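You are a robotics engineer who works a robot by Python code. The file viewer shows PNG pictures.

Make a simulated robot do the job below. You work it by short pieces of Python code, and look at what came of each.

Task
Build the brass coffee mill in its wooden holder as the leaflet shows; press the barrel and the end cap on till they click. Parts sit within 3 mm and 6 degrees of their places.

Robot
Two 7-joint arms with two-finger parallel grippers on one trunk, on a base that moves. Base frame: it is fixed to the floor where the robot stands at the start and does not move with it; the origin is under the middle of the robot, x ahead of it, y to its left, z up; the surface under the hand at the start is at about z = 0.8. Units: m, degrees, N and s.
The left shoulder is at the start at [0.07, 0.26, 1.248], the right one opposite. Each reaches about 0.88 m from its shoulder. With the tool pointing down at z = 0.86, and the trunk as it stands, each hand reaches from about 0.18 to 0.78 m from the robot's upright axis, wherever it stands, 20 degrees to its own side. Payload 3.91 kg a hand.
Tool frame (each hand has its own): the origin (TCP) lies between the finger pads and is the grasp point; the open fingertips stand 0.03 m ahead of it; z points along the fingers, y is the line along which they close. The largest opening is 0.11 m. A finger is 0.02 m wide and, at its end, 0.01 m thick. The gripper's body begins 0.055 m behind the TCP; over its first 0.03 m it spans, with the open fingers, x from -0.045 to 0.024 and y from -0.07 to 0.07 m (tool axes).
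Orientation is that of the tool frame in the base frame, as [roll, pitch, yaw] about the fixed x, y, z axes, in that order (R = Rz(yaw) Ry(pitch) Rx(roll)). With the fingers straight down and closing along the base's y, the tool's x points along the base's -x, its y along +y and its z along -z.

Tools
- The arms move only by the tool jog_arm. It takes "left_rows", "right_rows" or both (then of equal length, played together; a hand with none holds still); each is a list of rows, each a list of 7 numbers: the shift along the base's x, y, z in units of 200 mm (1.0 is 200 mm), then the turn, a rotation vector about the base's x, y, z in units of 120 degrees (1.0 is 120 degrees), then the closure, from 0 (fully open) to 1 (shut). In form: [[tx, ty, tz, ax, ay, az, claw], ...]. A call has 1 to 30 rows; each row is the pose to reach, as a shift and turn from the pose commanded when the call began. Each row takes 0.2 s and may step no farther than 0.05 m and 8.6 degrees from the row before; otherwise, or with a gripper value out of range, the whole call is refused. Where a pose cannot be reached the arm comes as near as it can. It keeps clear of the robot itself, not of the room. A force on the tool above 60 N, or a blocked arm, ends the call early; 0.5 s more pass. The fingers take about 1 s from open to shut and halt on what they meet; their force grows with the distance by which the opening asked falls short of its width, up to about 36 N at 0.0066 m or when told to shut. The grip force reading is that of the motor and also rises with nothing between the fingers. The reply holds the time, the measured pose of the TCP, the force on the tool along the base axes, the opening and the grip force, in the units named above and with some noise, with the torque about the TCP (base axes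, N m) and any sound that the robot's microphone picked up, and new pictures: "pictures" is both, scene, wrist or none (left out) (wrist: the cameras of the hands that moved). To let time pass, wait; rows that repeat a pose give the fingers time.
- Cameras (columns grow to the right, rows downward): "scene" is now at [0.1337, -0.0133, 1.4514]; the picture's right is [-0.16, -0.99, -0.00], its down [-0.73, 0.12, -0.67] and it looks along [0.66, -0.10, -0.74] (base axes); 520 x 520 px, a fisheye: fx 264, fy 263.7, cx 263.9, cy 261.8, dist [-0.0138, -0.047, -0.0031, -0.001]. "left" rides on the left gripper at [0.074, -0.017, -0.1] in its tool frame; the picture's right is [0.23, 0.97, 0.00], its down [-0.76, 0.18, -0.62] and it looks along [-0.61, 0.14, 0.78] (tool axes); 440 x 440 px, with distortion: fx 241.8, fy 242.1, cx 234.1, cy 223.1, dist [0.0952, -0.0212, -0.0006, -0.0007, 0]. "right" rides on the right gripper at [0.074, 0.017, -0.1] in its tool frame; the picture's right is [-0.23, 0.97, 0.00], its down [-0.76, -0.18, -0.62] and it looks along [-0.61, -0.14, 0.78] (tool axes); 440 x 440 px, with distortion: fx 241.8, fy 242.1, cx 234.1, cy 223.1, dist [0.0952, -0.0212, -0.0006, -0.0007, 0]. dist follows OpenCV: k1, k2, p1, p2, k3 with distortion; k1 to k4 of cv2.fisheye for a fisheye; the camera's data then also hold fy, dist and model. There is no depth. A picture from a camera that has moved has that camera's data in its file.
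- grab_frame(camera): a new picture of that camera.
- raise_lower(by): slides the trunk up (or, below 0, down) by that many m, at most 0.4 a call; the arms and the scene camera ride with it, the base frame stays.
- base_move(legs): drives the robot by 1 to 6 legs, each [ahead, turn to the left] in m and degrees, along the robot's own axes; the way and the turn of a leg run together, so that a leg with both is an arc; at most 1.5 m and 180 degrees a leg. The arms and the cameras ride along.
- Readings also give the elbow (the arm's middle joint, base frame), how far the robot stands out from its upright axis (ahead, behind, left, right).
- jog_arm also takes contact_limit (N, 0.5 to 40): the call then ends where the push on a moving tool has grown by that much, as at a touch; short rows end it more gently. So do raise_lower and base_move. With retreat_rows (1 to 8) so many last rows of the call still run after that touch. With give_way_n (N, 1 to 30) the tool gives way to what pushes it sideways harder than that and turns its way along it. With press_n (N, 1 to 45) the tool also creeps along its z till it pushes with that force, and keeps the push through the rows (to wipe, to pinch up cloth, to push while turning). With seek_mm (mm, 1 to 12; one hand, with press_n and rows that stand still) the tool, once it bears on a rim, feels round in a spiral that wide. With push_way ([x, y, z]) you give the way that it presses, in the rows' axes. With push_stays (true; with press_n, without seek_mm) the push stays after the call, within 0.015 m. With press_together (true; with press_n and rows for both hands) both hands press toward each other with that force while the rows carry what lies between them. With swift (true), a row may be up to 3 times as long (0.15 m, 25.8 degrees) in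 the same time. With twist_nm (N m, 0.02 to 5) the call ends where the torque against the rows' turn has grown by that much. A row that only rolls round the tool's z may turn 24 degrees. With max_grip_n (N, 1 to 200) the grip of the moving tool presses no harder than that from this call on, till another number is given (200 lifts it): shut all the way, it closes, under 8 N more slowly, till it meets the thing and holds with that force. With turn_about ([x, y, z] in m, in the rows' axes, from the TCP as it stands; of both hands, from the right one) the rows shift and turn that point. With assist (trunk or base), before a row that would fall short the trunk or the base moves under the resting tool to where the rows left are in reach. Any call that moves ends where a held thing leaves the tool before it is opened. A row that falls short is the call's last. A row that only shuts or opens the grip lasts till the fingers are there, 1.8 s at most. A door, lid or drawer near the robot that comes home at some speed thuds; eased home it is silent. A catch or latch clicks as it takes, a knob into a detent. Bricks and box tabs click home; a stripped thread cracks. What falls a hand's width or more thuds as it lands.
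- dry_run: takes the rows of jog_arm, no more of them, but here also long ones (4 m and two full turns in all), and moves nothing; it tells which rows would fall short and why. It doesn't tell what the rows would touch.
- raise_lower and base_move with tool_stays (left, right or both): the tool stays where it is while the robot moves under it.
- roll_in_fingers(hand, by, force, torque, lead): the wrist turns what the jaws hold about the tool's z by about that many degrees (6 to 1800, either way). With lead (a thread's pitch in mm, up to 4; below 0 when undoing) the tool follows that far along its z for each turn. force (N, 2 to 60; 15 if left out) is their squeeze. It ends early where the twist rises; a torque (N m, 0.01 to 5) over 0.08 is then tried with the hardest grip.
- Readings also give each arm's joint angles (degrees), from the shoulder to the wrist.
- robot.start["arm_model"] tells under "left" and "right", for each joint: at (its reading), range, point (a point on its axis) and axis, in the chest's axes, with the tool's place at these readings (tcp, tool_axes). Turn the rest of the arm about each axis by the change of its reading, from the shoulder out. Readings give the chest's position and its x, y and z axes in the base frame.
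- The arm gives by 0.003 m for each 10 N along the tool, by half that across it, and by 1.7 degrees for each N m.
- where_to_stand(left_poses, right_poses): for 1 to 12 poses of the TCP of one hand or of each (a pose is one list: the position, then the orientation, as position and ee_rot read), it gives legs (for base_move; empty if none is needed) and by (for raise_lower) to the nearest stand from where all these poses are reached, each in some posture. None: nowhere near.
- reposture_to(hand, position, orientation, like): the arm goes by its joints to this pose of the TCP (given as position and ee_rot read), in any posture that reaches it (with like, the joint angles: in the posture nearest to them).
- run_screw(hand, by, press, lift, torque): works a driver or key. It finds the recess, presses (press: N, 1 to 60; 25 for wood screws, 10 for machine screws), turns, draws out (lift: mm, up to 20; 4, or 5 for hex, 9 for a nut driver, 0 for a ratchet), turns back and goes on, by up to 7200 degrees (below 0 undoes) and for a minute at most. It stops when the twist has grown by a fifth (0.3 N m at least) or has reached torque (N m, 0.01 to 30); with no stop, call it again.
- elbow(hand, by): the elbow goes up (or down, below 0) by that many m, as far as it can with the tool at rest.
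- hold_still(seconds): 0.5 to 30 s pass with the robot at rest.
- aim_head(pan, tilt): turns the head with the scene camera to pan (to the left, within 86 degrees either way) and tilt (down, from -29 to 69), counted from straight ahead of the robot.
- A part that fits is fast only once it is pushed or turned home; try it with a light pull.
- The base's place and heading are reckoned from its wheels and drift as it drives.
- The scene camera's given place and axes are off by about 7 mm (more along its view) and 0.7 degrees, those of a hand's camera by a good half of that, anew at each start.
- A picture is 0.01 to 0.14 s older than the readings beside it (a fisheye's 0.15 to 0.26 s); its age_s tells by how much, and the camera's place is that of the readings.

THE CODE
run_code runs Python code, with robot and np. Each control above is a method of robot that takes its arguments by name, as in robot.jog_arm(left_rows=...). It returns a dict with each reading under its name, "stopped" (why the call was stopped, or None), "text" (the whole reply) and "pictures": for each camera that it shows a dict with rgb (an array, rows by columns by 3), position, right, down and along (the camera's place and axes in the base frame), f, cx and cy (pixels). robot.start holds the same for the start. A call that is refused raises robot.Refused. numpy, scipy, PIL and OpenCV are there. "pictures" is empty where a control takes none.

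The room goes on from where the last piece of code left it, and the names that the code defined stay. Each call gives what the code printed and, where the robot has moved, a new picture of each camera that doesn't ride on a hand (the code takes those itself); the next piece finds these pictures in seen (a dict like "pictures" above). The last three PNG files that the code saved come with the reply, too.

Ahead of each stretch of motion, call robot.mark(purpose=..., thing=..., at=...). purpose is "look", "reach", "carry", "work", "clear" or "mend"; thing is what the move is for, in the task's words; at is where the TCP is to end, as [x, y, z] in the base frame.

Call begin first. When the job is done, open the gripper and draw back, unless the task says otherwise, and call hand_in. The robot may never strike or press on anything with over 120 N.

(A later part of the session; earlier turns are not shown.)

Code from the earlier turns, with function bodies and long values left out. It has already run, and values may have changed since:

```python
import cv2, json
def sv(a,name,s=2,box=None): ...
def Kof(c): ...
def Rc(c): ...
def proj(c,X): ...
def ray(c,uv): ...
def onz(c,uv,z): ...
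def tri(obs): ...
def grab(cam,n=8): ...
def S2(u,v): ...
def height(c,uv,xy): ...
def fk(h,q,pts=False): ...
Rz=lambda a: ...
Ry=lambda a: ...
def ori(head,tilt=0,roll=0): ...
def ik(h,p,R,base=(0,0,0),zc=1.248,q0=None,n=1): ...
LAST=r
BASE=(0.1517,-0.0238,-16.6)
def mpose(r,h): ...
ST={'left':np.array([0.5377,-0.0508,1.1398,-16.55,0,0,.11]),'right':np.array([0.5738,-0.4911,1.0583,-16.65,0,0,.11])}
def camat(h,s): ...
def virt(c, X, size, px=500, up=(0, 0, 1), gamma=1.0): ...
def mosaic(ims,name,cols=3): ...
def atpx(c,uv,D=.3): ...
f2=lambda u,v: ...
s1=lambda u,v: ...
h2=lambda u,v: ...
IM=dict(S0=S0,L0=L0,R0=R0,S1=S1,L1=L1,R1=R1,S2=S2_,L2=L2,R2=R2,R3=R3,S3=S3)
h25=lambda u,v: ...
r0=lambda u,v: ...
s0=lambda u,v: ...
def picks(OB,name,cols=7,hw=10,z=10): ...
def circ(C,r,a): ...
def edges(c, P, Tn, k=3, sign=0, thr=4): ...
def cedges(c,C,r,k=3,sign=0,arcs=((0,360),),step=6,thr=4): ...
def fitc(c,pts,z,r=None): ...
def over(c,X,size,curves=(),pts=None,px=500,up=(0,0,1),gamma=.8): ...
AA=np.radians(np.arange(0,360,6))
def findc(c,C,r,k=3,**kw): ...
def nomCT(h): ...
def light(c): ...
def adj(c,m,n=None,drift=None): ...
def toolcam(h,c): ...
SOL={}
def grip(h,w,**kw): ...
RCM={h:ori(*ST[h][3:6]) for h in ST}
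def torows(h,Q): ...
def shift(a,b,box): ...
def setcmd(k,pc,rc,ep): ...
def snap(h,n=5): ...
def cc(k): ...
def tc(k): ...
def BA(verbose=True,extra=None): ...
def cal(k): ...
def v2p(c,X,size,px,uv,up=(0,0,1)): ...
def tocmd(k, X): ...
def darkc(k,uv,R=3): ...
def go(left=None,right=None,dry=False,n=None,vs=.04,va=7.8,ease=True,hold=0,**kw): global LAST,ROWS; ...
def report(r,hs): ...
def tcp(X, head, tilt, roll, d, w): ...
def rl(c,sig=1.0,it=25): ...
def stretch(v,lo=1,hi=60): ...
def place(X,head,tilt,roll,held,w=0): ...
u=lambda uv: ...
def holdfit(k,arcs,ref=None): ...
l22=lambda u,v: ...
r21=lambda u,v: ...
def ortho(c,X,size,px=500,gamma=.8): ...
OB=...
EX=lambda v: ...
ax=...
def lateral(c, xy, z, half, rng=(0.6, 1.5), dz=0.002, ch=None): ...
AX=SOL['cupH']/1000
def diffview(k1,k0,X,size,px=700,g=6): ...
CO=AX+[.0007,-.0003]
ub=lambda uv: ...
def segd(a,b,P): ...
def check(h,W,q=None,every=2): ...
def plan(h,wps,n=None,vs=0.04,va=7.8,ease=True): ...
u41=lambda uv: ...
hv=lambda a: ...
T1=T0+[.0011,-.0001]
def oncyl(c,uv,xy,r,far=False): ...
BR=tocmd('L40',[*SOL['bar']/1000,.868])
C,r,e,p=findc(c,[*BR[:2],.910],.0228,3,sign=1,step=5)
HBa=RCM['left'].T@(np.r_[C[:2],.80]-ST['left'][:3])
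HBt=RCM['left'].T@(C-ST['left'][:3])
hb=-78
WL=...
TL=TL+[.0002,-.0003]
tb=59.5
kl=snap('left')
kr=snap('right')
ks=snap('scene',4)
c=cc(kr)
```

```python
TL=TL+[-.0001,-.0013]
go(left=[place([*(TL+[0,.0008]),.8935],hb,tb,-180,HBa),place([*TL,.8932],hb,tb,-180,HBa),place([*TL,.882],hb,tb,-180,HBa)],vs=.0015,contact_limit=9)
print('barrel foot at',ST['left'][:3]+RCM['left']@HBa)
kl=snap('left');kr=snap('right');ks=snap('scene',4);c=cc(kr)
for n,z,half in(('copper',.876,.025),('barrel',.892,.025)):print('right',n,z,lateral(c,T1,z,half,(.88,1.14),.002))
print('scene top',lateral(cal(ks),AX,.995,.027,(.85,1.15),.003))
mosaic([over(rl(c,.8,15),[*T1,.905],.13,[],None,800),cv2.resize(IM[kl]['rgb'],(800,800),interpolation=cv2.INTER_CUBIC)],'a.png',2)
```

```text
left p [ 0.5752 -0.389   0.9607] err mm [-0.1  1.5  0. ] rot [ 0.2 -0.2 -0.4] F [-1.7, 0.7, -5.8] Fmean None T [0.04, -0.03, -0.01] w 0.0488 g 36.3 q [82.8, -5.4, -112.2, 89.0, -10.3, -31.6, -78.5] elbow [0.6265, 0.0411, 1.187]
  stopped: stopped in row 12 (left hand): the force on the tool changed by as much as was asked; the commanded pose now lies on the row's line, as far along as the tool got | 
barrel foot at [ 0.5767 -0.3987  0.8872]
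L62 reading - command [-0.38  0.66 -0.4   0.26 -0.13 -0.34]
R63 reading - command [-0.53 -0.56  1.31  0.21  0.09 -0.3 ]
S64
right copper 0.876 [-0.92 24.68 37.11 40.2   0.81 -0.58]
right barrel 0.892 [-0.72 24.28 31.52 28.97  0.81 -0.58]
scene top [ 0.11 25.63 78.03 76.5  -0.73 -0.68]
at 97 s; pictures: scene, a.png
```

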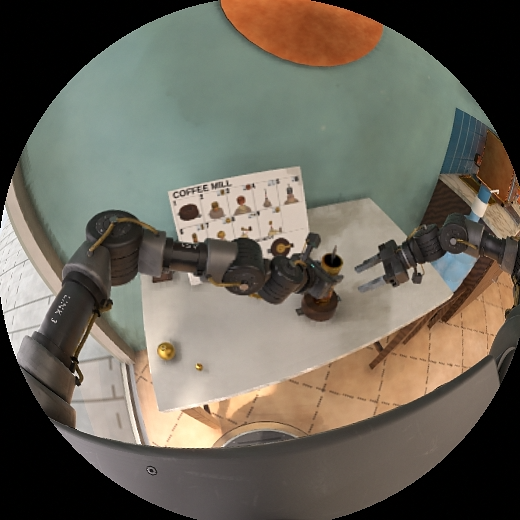

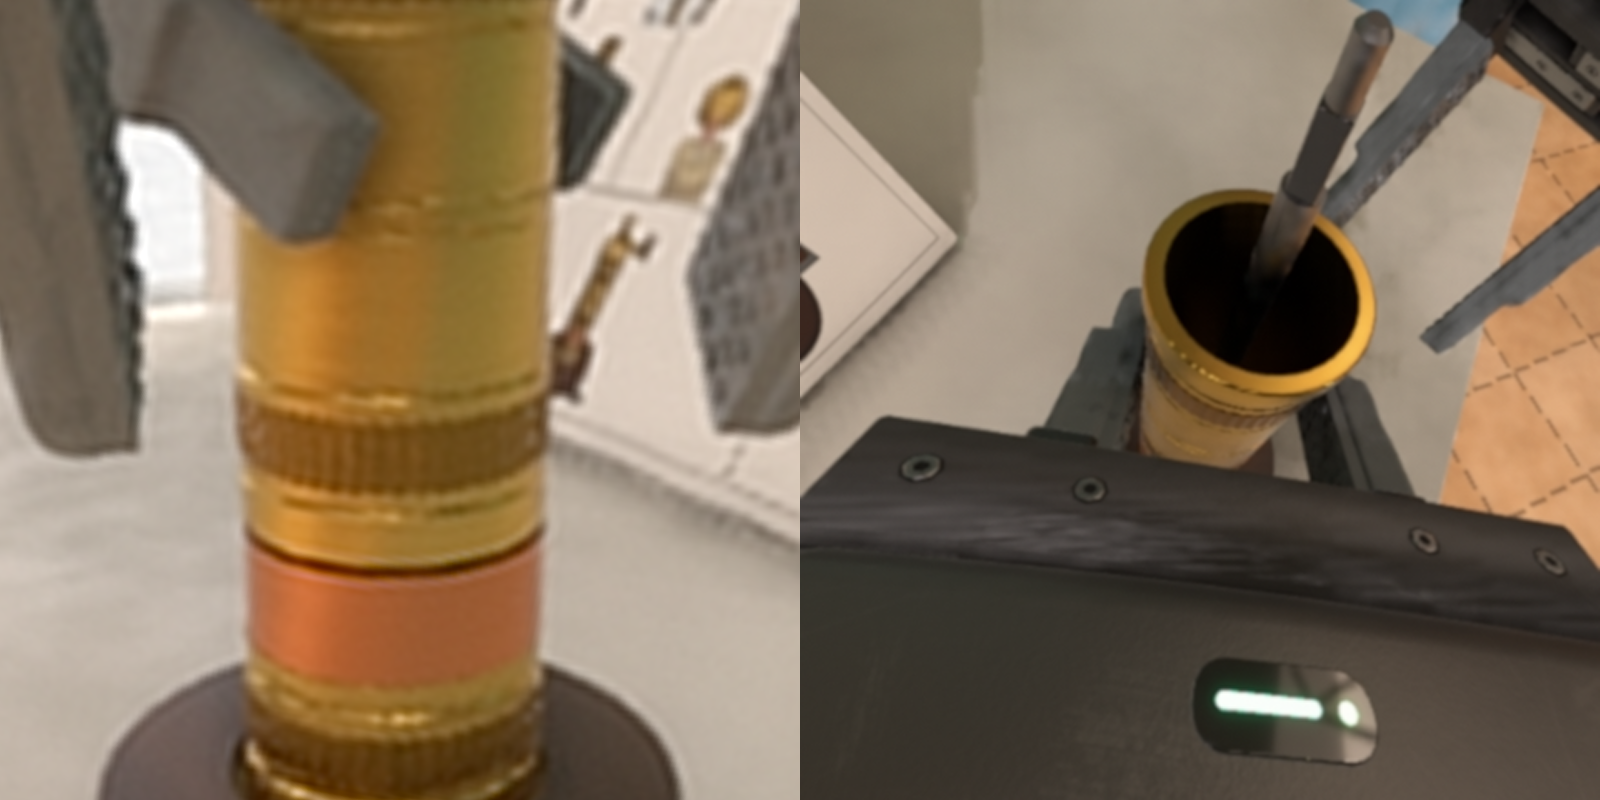

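```python
robot.mark(purpose='work',thing='barrel',at=place([*TL,.8845],hb,tb,-180,HBa)[:3])
r=go(left=[place([*(TL+[0,-.0003]),.878],hb,tb,-180,HBa)],vs=.0015,contact_limit=28)
print(r['text'][-500:])
print('barrel foot at',ST['left'][:3]+RCM['left']@HBa)
kl=snap('left');kr=snap('right');ks=snap('scene',4);c=cc(kr)
for n,z,half in(('copper',.876,.025),('barrel',.892,.025)):print('right',n,z,lateral(c,T1,z,half,(.88,1.14),.002))
print('scene top',lateral(cal(ks),AX,.993,.027,(.85,1.15),.003))
mosaic([over(rl(c,.8,15),[*T1,.905],.13,[],None,800),cv2.resize(IM[kl]['rgb'],(800,800),interpolation=cv2.INTER_CUBIC)],'a.png',2)
```

```text
left p [ 0.5747 -0.3889  0.9573] err mm [-0.6  1.9  5.8] rot [-0.4  0.1 -0.3] F [0.4, 2.0, 9.0] Fmean None T [0.02, -0.02, -0.01] w 0.0488 g 36.2 q [82.1, -5.3, -112.5, 88.5, -9.2, -31.4, -79.2] elbow [0.6261, 0.0419, 1.1809]
  stopped: None | heard: snap

right_finger_force: 0.0
right_joint angles: [89.4, 69.7, -110.0, 105.5, -34.8, 23.5, 54.7]
right_elbow: [0.1991, -0.6665, 1.2346]
left joints allow a turn about the tool's z of: [120.0, -190.0]
trunk travel left (down, up): [-0.756, 0.184]
robot x, y, heading: [0.1523, -0.0224, -16.9]
stands out: [0.556, 0.284, 0.323, 0.679]
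chest position: [0.1489, -0.0214, 1.246]
chest axes: [[0.9584, -0.2856, 0.0009], [0.2856, 0.9584, -0.0004], [-0.0007, 0.0006, 1.0]]
head pan, tilt: [-8.9, 47.8]
heard: snap
barrel foot at [ 0.5767 -0.399   0.878 ]
L65 reading - command [-0.35  2.3   6.31 -0.36  0.12 -0.29]
R66 reading - command [-1.04 -0.62  2.78  0.22  0.13 -0.43]
S67
right copper 0.876 [ 0.23 24.73 37.73 42.43  0.81 -0.58]
right barrel 0.892 [ 0.3  24.95 46.68 37.3   0.81 -0.58]
scene top [-1.31 24.6  79.48 70.39 -0.73 -0.68]
at 99 s; pictures: scene, a.png
```

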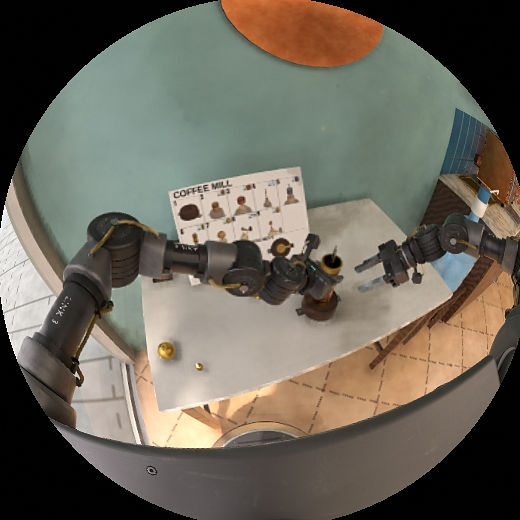

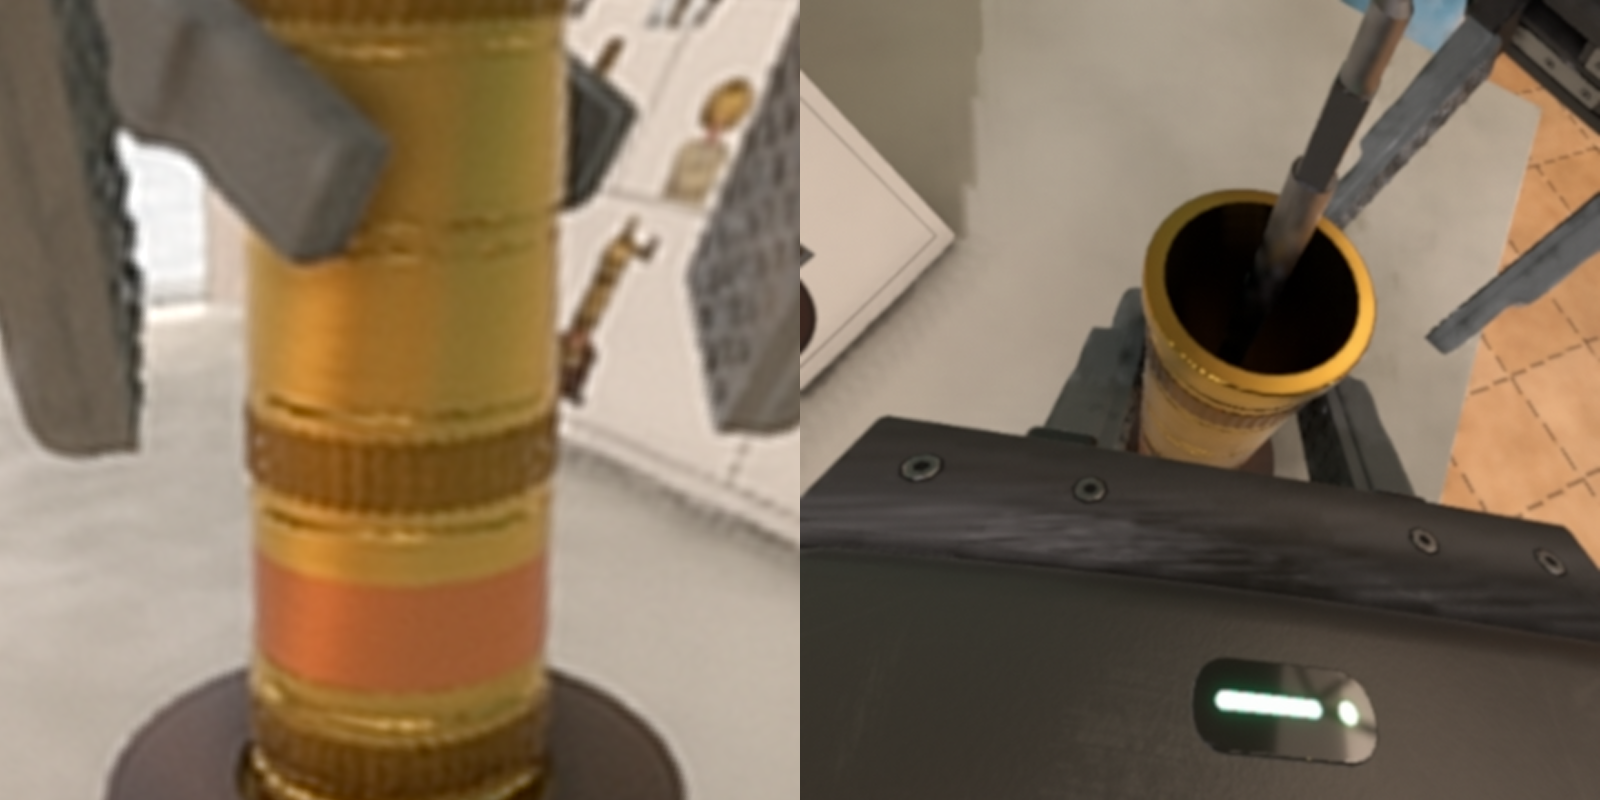

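```python
TL=TL+[0,.0004]
go(left=[place([*TL,.8875],hb,tb,-180,HBa)],vs=.003,hold=2)
kr=snap('right');c=cc(kr)
mosaic([over(rl(c,.8,15),[*T1,.885],.09,[],None,800),over(rl(cc('R66'),.8,15),[*T1,.885],.09,[],None,800)],'a.png',2)
mosaic([over(rl(cal(k),1,15),[.612,.06,.815],.08,[],None,500) for k in('R16','R3','L1','S2','L0','R17')],'b.png')
```

```text
left p [ 0.5748 -0.3885  0.9598] err mm [-0.5  1.6 -1.2] rot [ 0.3  0.5 -0.4] F [-0.3, 0.2, -8.3] Fmean [-0.79, -0.49, -8.56] T [0.04, 0.06, 0.02] w 0.0488 g 36.0 q [82.6, -5.2, -112.0, 89.0, -10.5, -31.2, -78.3] elbow [0.6272, 0.0418, 1.1868]
  stopped: None | 
R68 reading - command [-0.86 -0.64  1.37  0.21  0.19 -0.37]
at 100 s; pictures: scene, a.png, b.png
```

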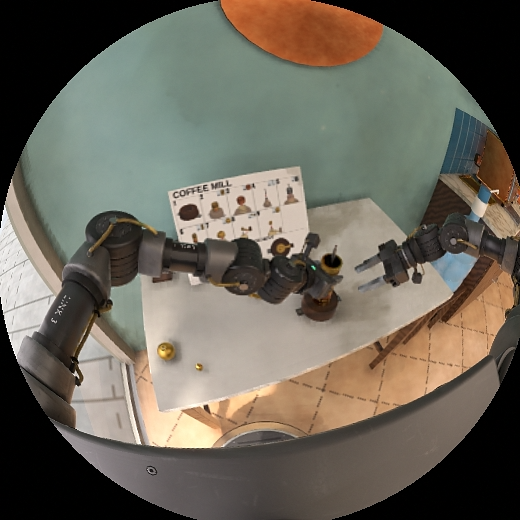

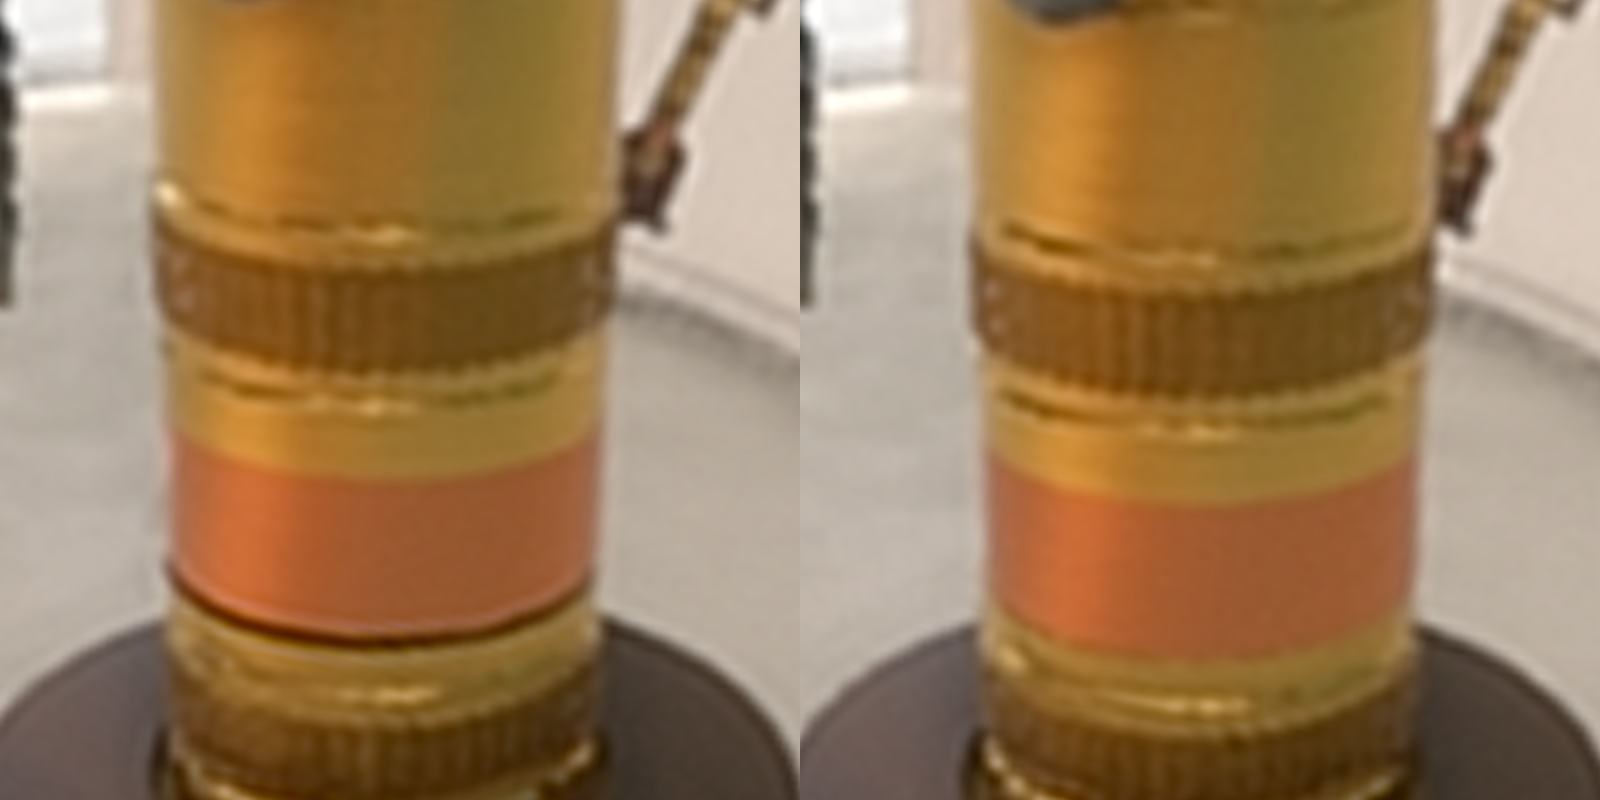

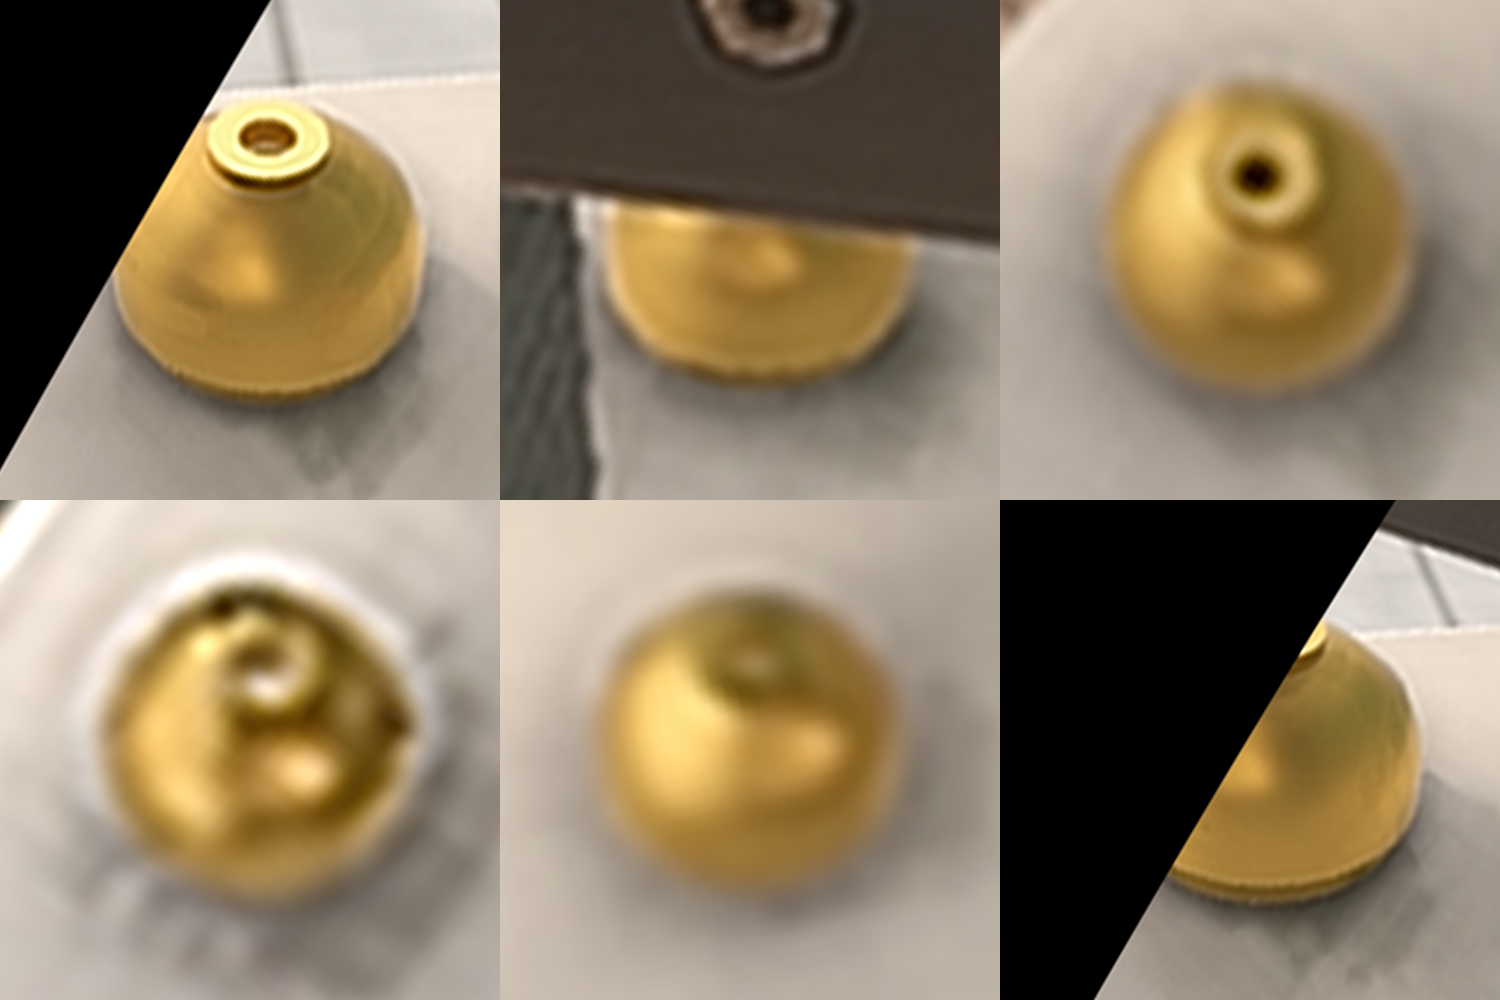

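```python
go(left=[place([*TL,.8825],hb,tb,-180,HBa)],vs=.003)
robot.mark(purpose='clear',thing='barrel',at=[.56,-.32,1.0])
grip('left',.072)
kr=snap('right');kl=snap('left');ks=snap('scene',4);kLb=kl
X0=[.612,.06,.815]
for k,uv in(('R16',(268,136)),('L1',(258,175)),('S2',(265,165))):OB.append((k,'dome',v2p(cal(k),X0,.08,500,uv)))
BA(['pdome'],extra=EX)
DM=SOL['pdome']/1000
mosaic([over(rl(cc(kr),.8,15),[*T1,.905],.13,[],None,700),over(rl(cc(kl),1,15),[*TL,1.015],.08,[],None,700)]+[over(rl(cal(k),1,15),[*DM[:2],.818],.07,[circ([*DM[:2],z],.025,AA) for z in(.807,.816)],None,700) for k in('R16','R17')],'a.png',2)
for hh,t,z in((-95,25,1.06),(-95,25,1.0),(-80,25,1.06),(-110,25,1.06),(-95,30,1.06)):print(hh,t,*ik('left',tcp([*TL,z],hh,t,-180,.025,0)[:3],ori(hh,t,-180),BASE,q0=LAST['left_joint angles']))
for hh,t in((-60,25),(-80,25),(-40,25)):print(hh,t,*ik('left',tcp([*DM[:2],.812],hh,t,-180,.025,0)[:3],ori(hh,t,-180),BASE,q0=LAST['left_joint angles']))
```

```text
left p [ 0.5745 -0.3878  0.9577] err mm [-0.8  2.3  1.7] rot [-0.2  0.1 -0.2] F [0.0, -1.1, 1.2] Fmean None T [-0.09, -0.06, 0.01] w 0.0488 g 36.4 q [82.1, -5.1, -112.4, 88.9, -9.4, -31.6, -79.2] elbow [0.6268, 0.0432, 1.1829]
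  stopped: None | 
left p [ 0.574  -0.3884  0.9573] err mm [-1.3  1.7  1.3] rot [ 0.2 -0.1 -0.3] F [-0.1, 1.4, -0.3] Fmean [-0.26, -0.19, 0.52] T [-0.01, 0.01, -0.01] w 0.0717 g 0.1 q [82.2, -5.4, -112.4, 88.7, -9.9, -31.6, -79.0] elbow [0.6267, 0.0421, 1.1833]
  stopped: None | 
R69 reading - command [-1.16 -0.79  1.15  0.31  0.11 -0.35]
L70 reading - command [-0.55  2.19  1.21  0.28 -0.09 -0.32]
S71
    R0 holeT 0.4
    R1 holeT 0.52
    R13 holdO 0.37
    R13 holeC 0.4
    R19 holdO 0.37
pdome [614.72  59.9  837.98] +- [0.63 0.97 1.1 ]
-95 25 [ 106.  -19. -101.   65.  -56.   16.  -76.] 0.0 4 [ 0.57 -0.04  1.34]
-95 25 [  97.  -19. -100.   64.  -57.    8.  -81.] 0.0 4 [ 0.58 -0.04  1.29]
-80 25 [ 107.  -20. -100.   68.  -58.    9.  -59.] 0.0 3 [ 0.57 -0.04  1.34]
-110 25 [ 107.  -20. -105.   59.  -53.   27.  -92.] 0.0 3 [ 0.57 -0.04  1.34]
-95 30 [103. -15. -97.  71. -54.   9. -76.] 0.0 8 [ 0.59 -0.02  1.32]
-60 25 [  78.   48. -119.  126.  -35.  -37.  -75.] 0.0 18 [0.62 0.38 1.18]
-80 25 [  81.   49. -120.  121.  -33.  -23.  -97.] 0.0 23 [0.62 0.39 1.19]
-40 25 [  71.   44. -108.  128.  -53.  -50.  -44.] 0.0 16 [0.63 0.36 1.15]
at 102 s; pictures: scene, a.png
```

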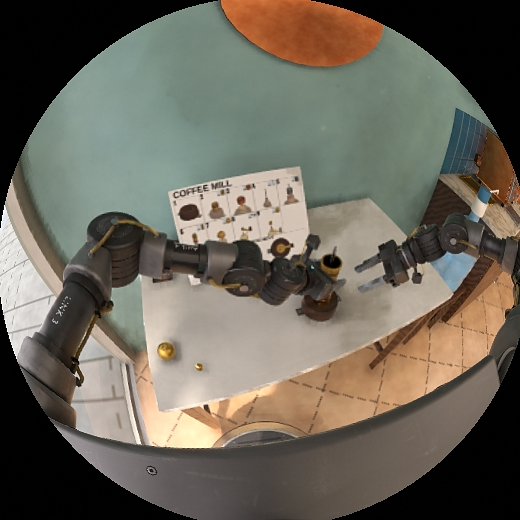

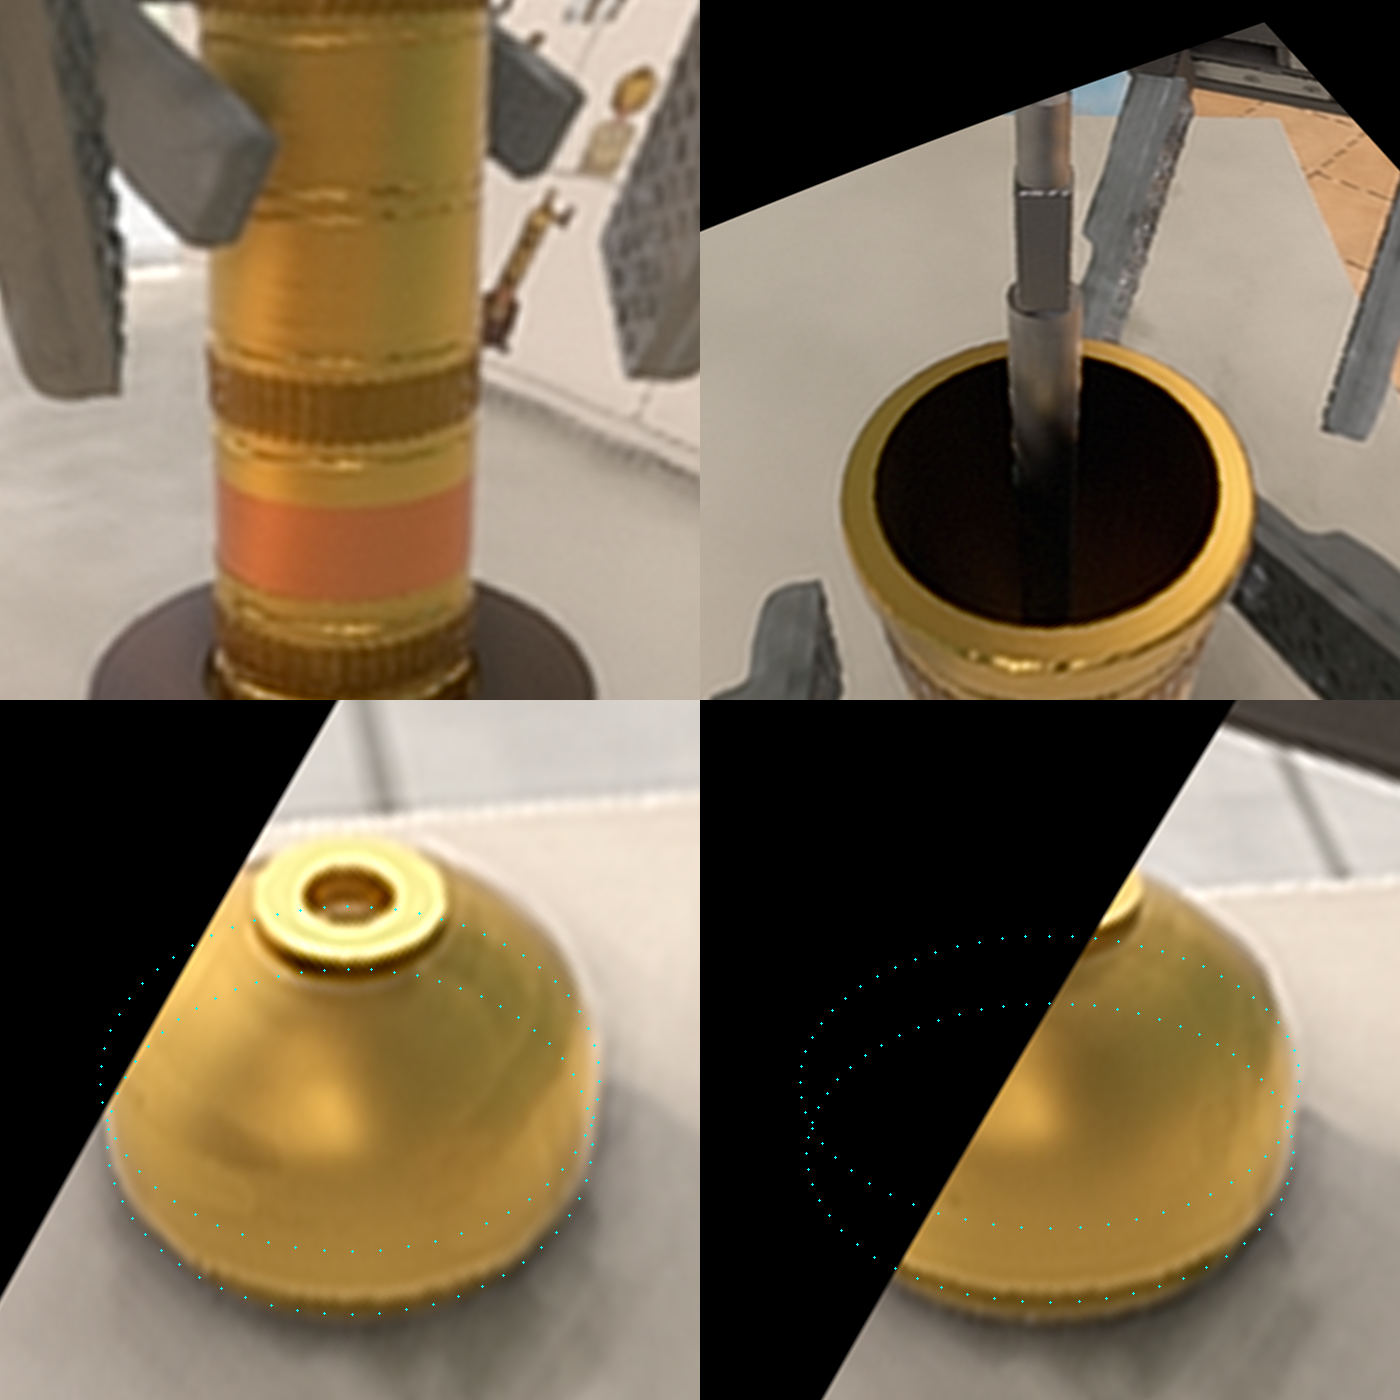

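```python
C,r,e,p=findc(cc(kLb),[*TL,.9925],.0228,3,sign=1,step=5,arcs=((-70,250),));print('barrel rim, left frame',C,r,e);RIML=C
hD=-55;DC=DM[:2]-[-.0006,.0014]
DG=[*(DC-.0088*hv(hD)),.838,hD,27,-180,.064]
s=ST['left'].copy();s[:2]-=.06*hv(hb);s[2]+=.015
DP=np.array(DG);DP[2]+=.04;DP[:2]-=.008*hv(hD);DP[6]=.072
WL=[s,[.58,-.12,.97,-66,42,-180,.072],DP]
RS3=ST['right'].copy();RS3[2]=1.062
if go(left=WL,right=[RS3],dry=True,vs=.035):
    robot.mark(purpose='reach',thing='dome lid',at=DG[:3])
    go(left=WL,right=[RS3],vs=.035)
    kr=snap('right');kl=snap('left');ks=snap('scene',4);kR1=kr;kS1=ks
    c=cc(kl);uv=darkc(kl,proj(c,[*DC,.838])[0],9);print('dome hole',onz(c,uv,.8375),DC)
    mosaic([over(rl(cc(kr),.8,15),[*T1,1.01],.10,[],None,800),over(rl(c,1,15),[*DC,.825],.09,[circ([*DC,.8375],.0045,AA),circ([*DC,.817],.025,AA)],None,800,up=(*hv(hD),0))],'a.png',2)
```

```text
barrel rim, left frame [ 0.577  -0.3995  0.9925] 0.023042937652087356 0.03603417306896617
16 rows every row is in reach
left p [0.6053 0.0742 0.8789] err mm [-0.4  1.9  0.9] rot [-0.1  0.1 -0.4] F [-0.8, 0.4, -0.2] Fmean None T [-0.03, 0.0, 0.0] w 0.0717 g 0.0 q [87.3, 48.0, -123.3, 133.1, -37.2, -40.0, -63.4] elbow [0.6263, 0.385, 1.2172]
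right p [ 0.5195 -0.4844  1.0617] err mm [-0.8 -2.3 -0.3] rot [ 0.1  0.2 -0.3] F [0.2, 0.2, -0.2] Fmean None T [0.02, 0.0, 0.02] w 0.0556 g 0.1 q [101.6, 72.5, -103.2, 110.4, -47.9, 28.4, 62.4] elbow [0.1791, -0.6666, 1.2674]
  stopped: None | 
R72 reading - command [-0.22  0.13  0.02  0.24  0.2  -0.39]
L73 reading - command [-0.28  1.78  2.02 -0.12  0.09 -0.2 ]
S74
dome hole [0.6163 0.0598 0.8375] [0.6153 0.0585]
at 106 s; pictures: scene, a.png
```

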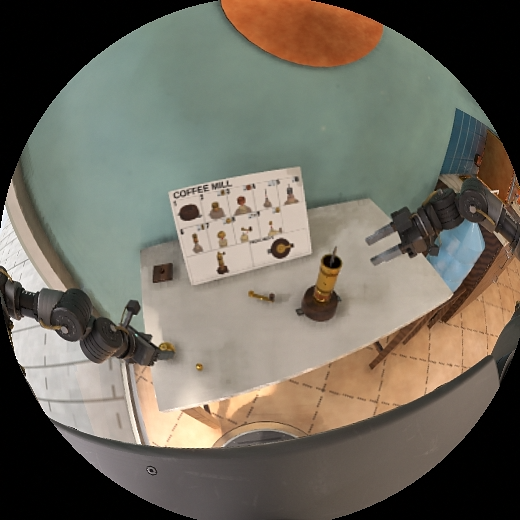

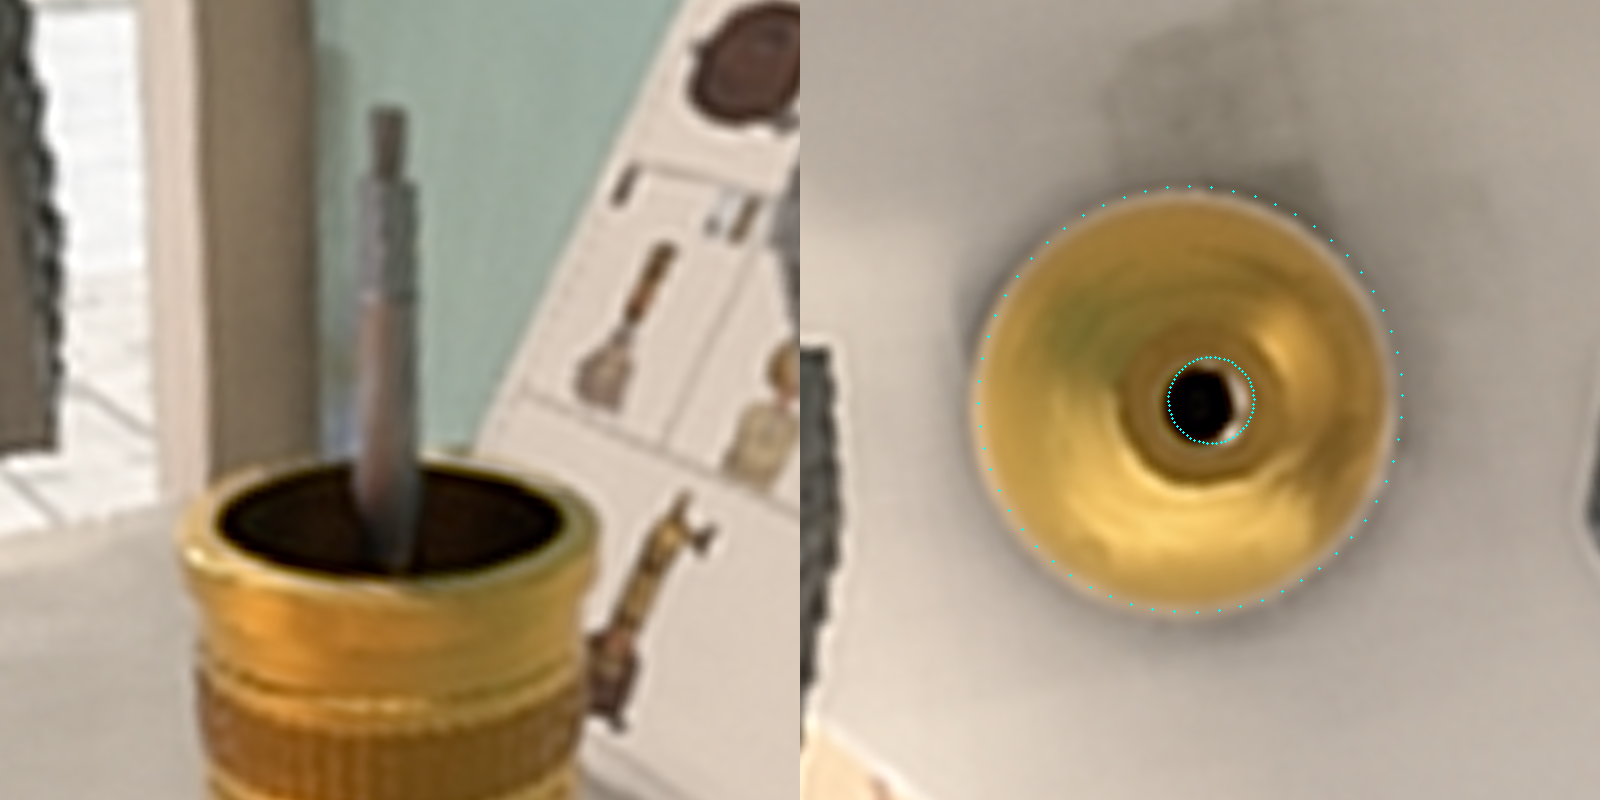

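```python
DC=DC-.0007*hv(hD-90)-.00045*hv(hD)
DG=[*(DC-.0088*hv(hD)),.837,hD,27,-180,.064]
go(left=[DG],vs=.014)
kA=snap('left')
grip('left',0.0)
kl=snap('left');c=cc(kl)
C,r,e,p=findc(c,[*DC,.816],.025,2.5,sign=np.array([0,0,1.]),step=4,arcs=((hD-55,hD+55),(hD+130,hD+230)));print(C,r,e)
C2,r2,e,p2=findc(c,[*DC,.8365],.0092,2,step=8);print(C2,r2,e)
mosaic([over(rl(cc(k),1,15),[*DC,.825],.09,[circ([*DC,.8365],.0045,AA),circ([*DC,.816],.025,AA)],pp,800,up=(*hv(hD),0)) for k,pp in((kA,None),(kl,np.vstack([p,p2])))],'a.png',2)
```

```text
left p [0.6106 0.0688 0.8367] err mm [ 0.   2.3 -0.3] rot [ 0.1  0.3 -0.3] F [0.7, 0.1, -0.3] Fmean None T [-0.01, -0.02, -0.02] w 0.0634 g 0.1 q [79.8, 47.1, -122.1, 126.8, -31.1, -40.7, -71.5] elbow [0.6228, 0.3787, 1.1853]
  stopped: None | 
L75 reading - command [-0.56  1.22 -0.2  -0.1   0.26 -0.22]
left p [0.6106 0.0688 0.8367] err mm [ 0.   2.3 -0.3] rot [-0.2  0.4 -0.4] F [-0.5, 0.0, 0.1] Fmean [-0.08, 0.19, 0.2] T [0.01, 0.02, 0.0] w 0.0491 g 35.8 q [79.8, 47.2, -122.1, 126.7, -31.0, -40.5, -71.6] elbow [0.6228, 0.3787, 1.1853]
  stopped: None | 
L76 reading - command [-0.55  1.25 -0.17 -0.19  0.35 -0.26]
[0.6154 0.0594 0.816 ] 0.023899430453174664 0.05454051028250251
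[0.6157 0.0593 0.8365] 0.009064151364330197 0.10620289199401306
at 109 s; pictures: scene, a.png
```

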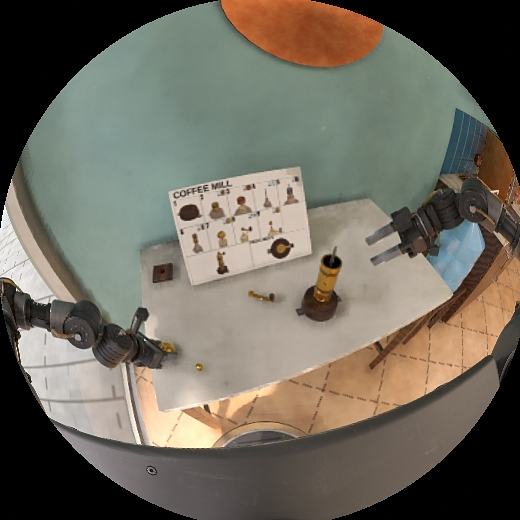

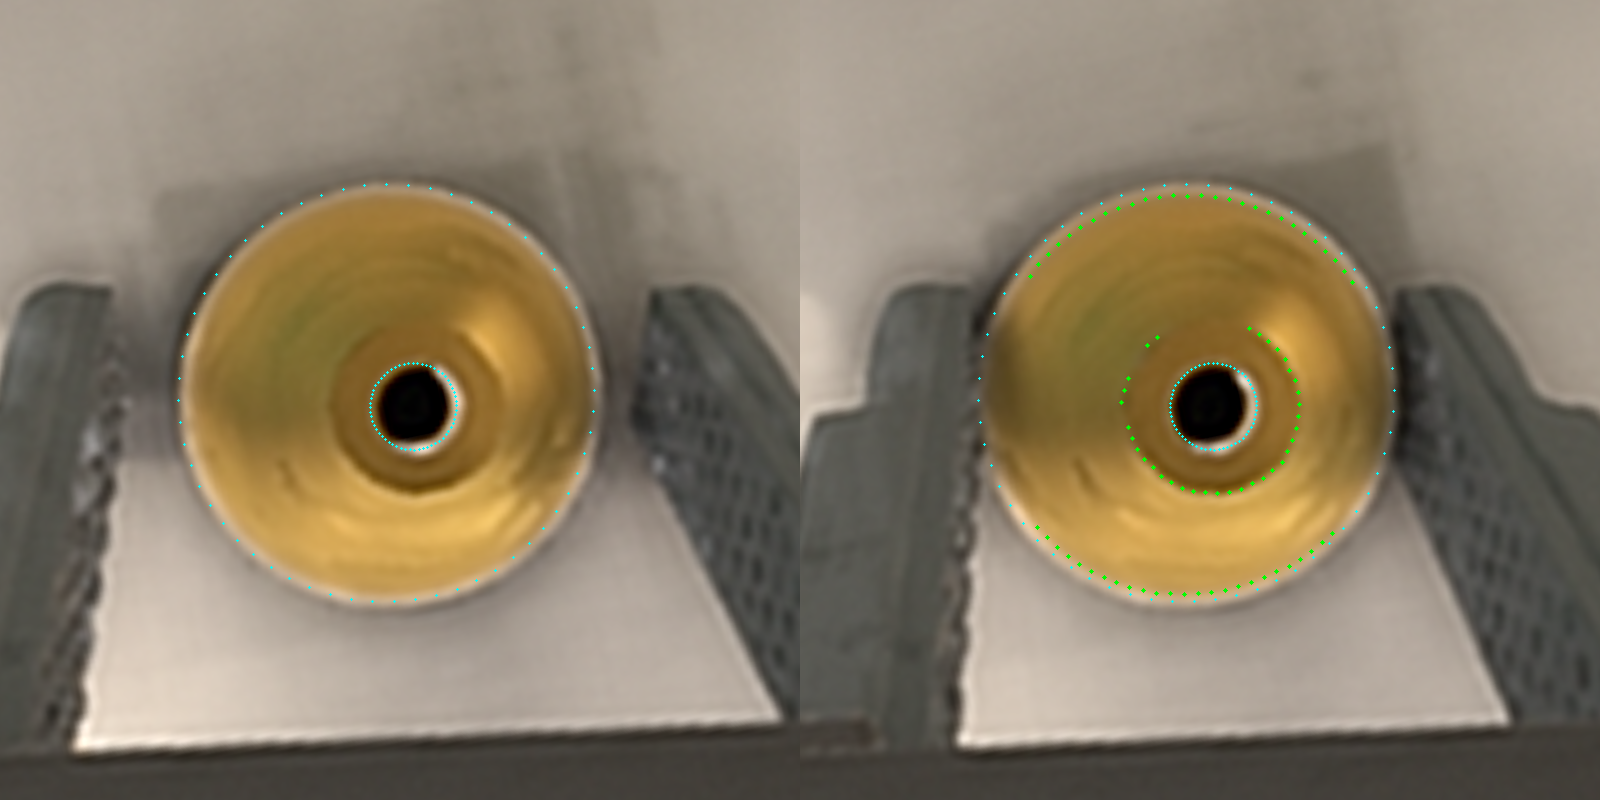

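```python
HD=RCM['left'].T@(np.array([.6156,.0593,.8365])-ST['left'][:3]);print(HD)
TD=np.array([.5768,-.3984]);hd=-92
WL=[place([.6156,.053,.885],-56,27,-180,HD),place([.60,-.17,1.05],-74,27,-180,HD),place([.582,-.33,1.096],-87,27,-180,HD),place([*TD,1.092],hd,27,-180,HD)]
if go(left=WL,dry=True,vs=.028):
    robot.mark(purpose='carry',thing='dome lid',at=place([*TD,1.022],hd,27,-180,HD)[:3])
    go(left=WL,vs=.028)
    kr=snap('right');kl=snap('left');ks=snap('scene',4);c=cc(kr)
    for n,z,half,rng in(('barrel rim',.992,.0265,(.88,1.14)),('shaft',1.012,.004,(.3,1.8)),('pin',1.04,.0025,(.2,2)),('dome',1.068,.025,(.88,1.14))):print('right',n,z,lateral(c,T1,z,half,rng,.002))
    mosaic([over(rl(c,.8,15),[*T1,1.04],.13,[],None,800),over(rl(cc(kl),1,15),[*TD,1.08],.07,[np.linspace([*TD,1.0],[*TD,1.092],5)],None,800,up=(*hv(hd),0)),over(cal(ks),[*AX,1.03],.2,[ax],None,800)],'a.png',2)
```

```text
[0.0076 0.     0.0044]
23 rows every row is in reach
left p [ 0.5761 -0.3874  1.0922] err mm [-1.   2.2 -0.3] rot [-0.1  0.3 -0.3] F [-1.1, 0.8, -2.7] Fmean None T [0.01, -0.02, -0.02] w 0.0491 g 35.6 q [111.1, -18.3, -107.1, 69.9, -46.4, 18.3, -65.7] elbow [0.5648, -0.0263, 1.3672]
  stopped: None | 
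R77 reading - command [-0.21 -0.16  0.06  0.26  0.19 -0.39]
L78 reading - command [-0.92  1.31  0.36 -0.07  0.32 -0.17]
S79
right barrel rim 0.992 [ 1.   24.33 68.01 67.28  0.81 -0.58]
right shaft 1.012 [ 0.01  2.12 21.74 49.21  0.81 -0.58]
right pin 1.04 [-1.28  2.07 36.72 46.37  0.81 -0.58]
right dome 1.068 [-2.2  26.3   6.6  29.97  0.81 -0.58]
at 114 s; pictures: scene, a.png
```

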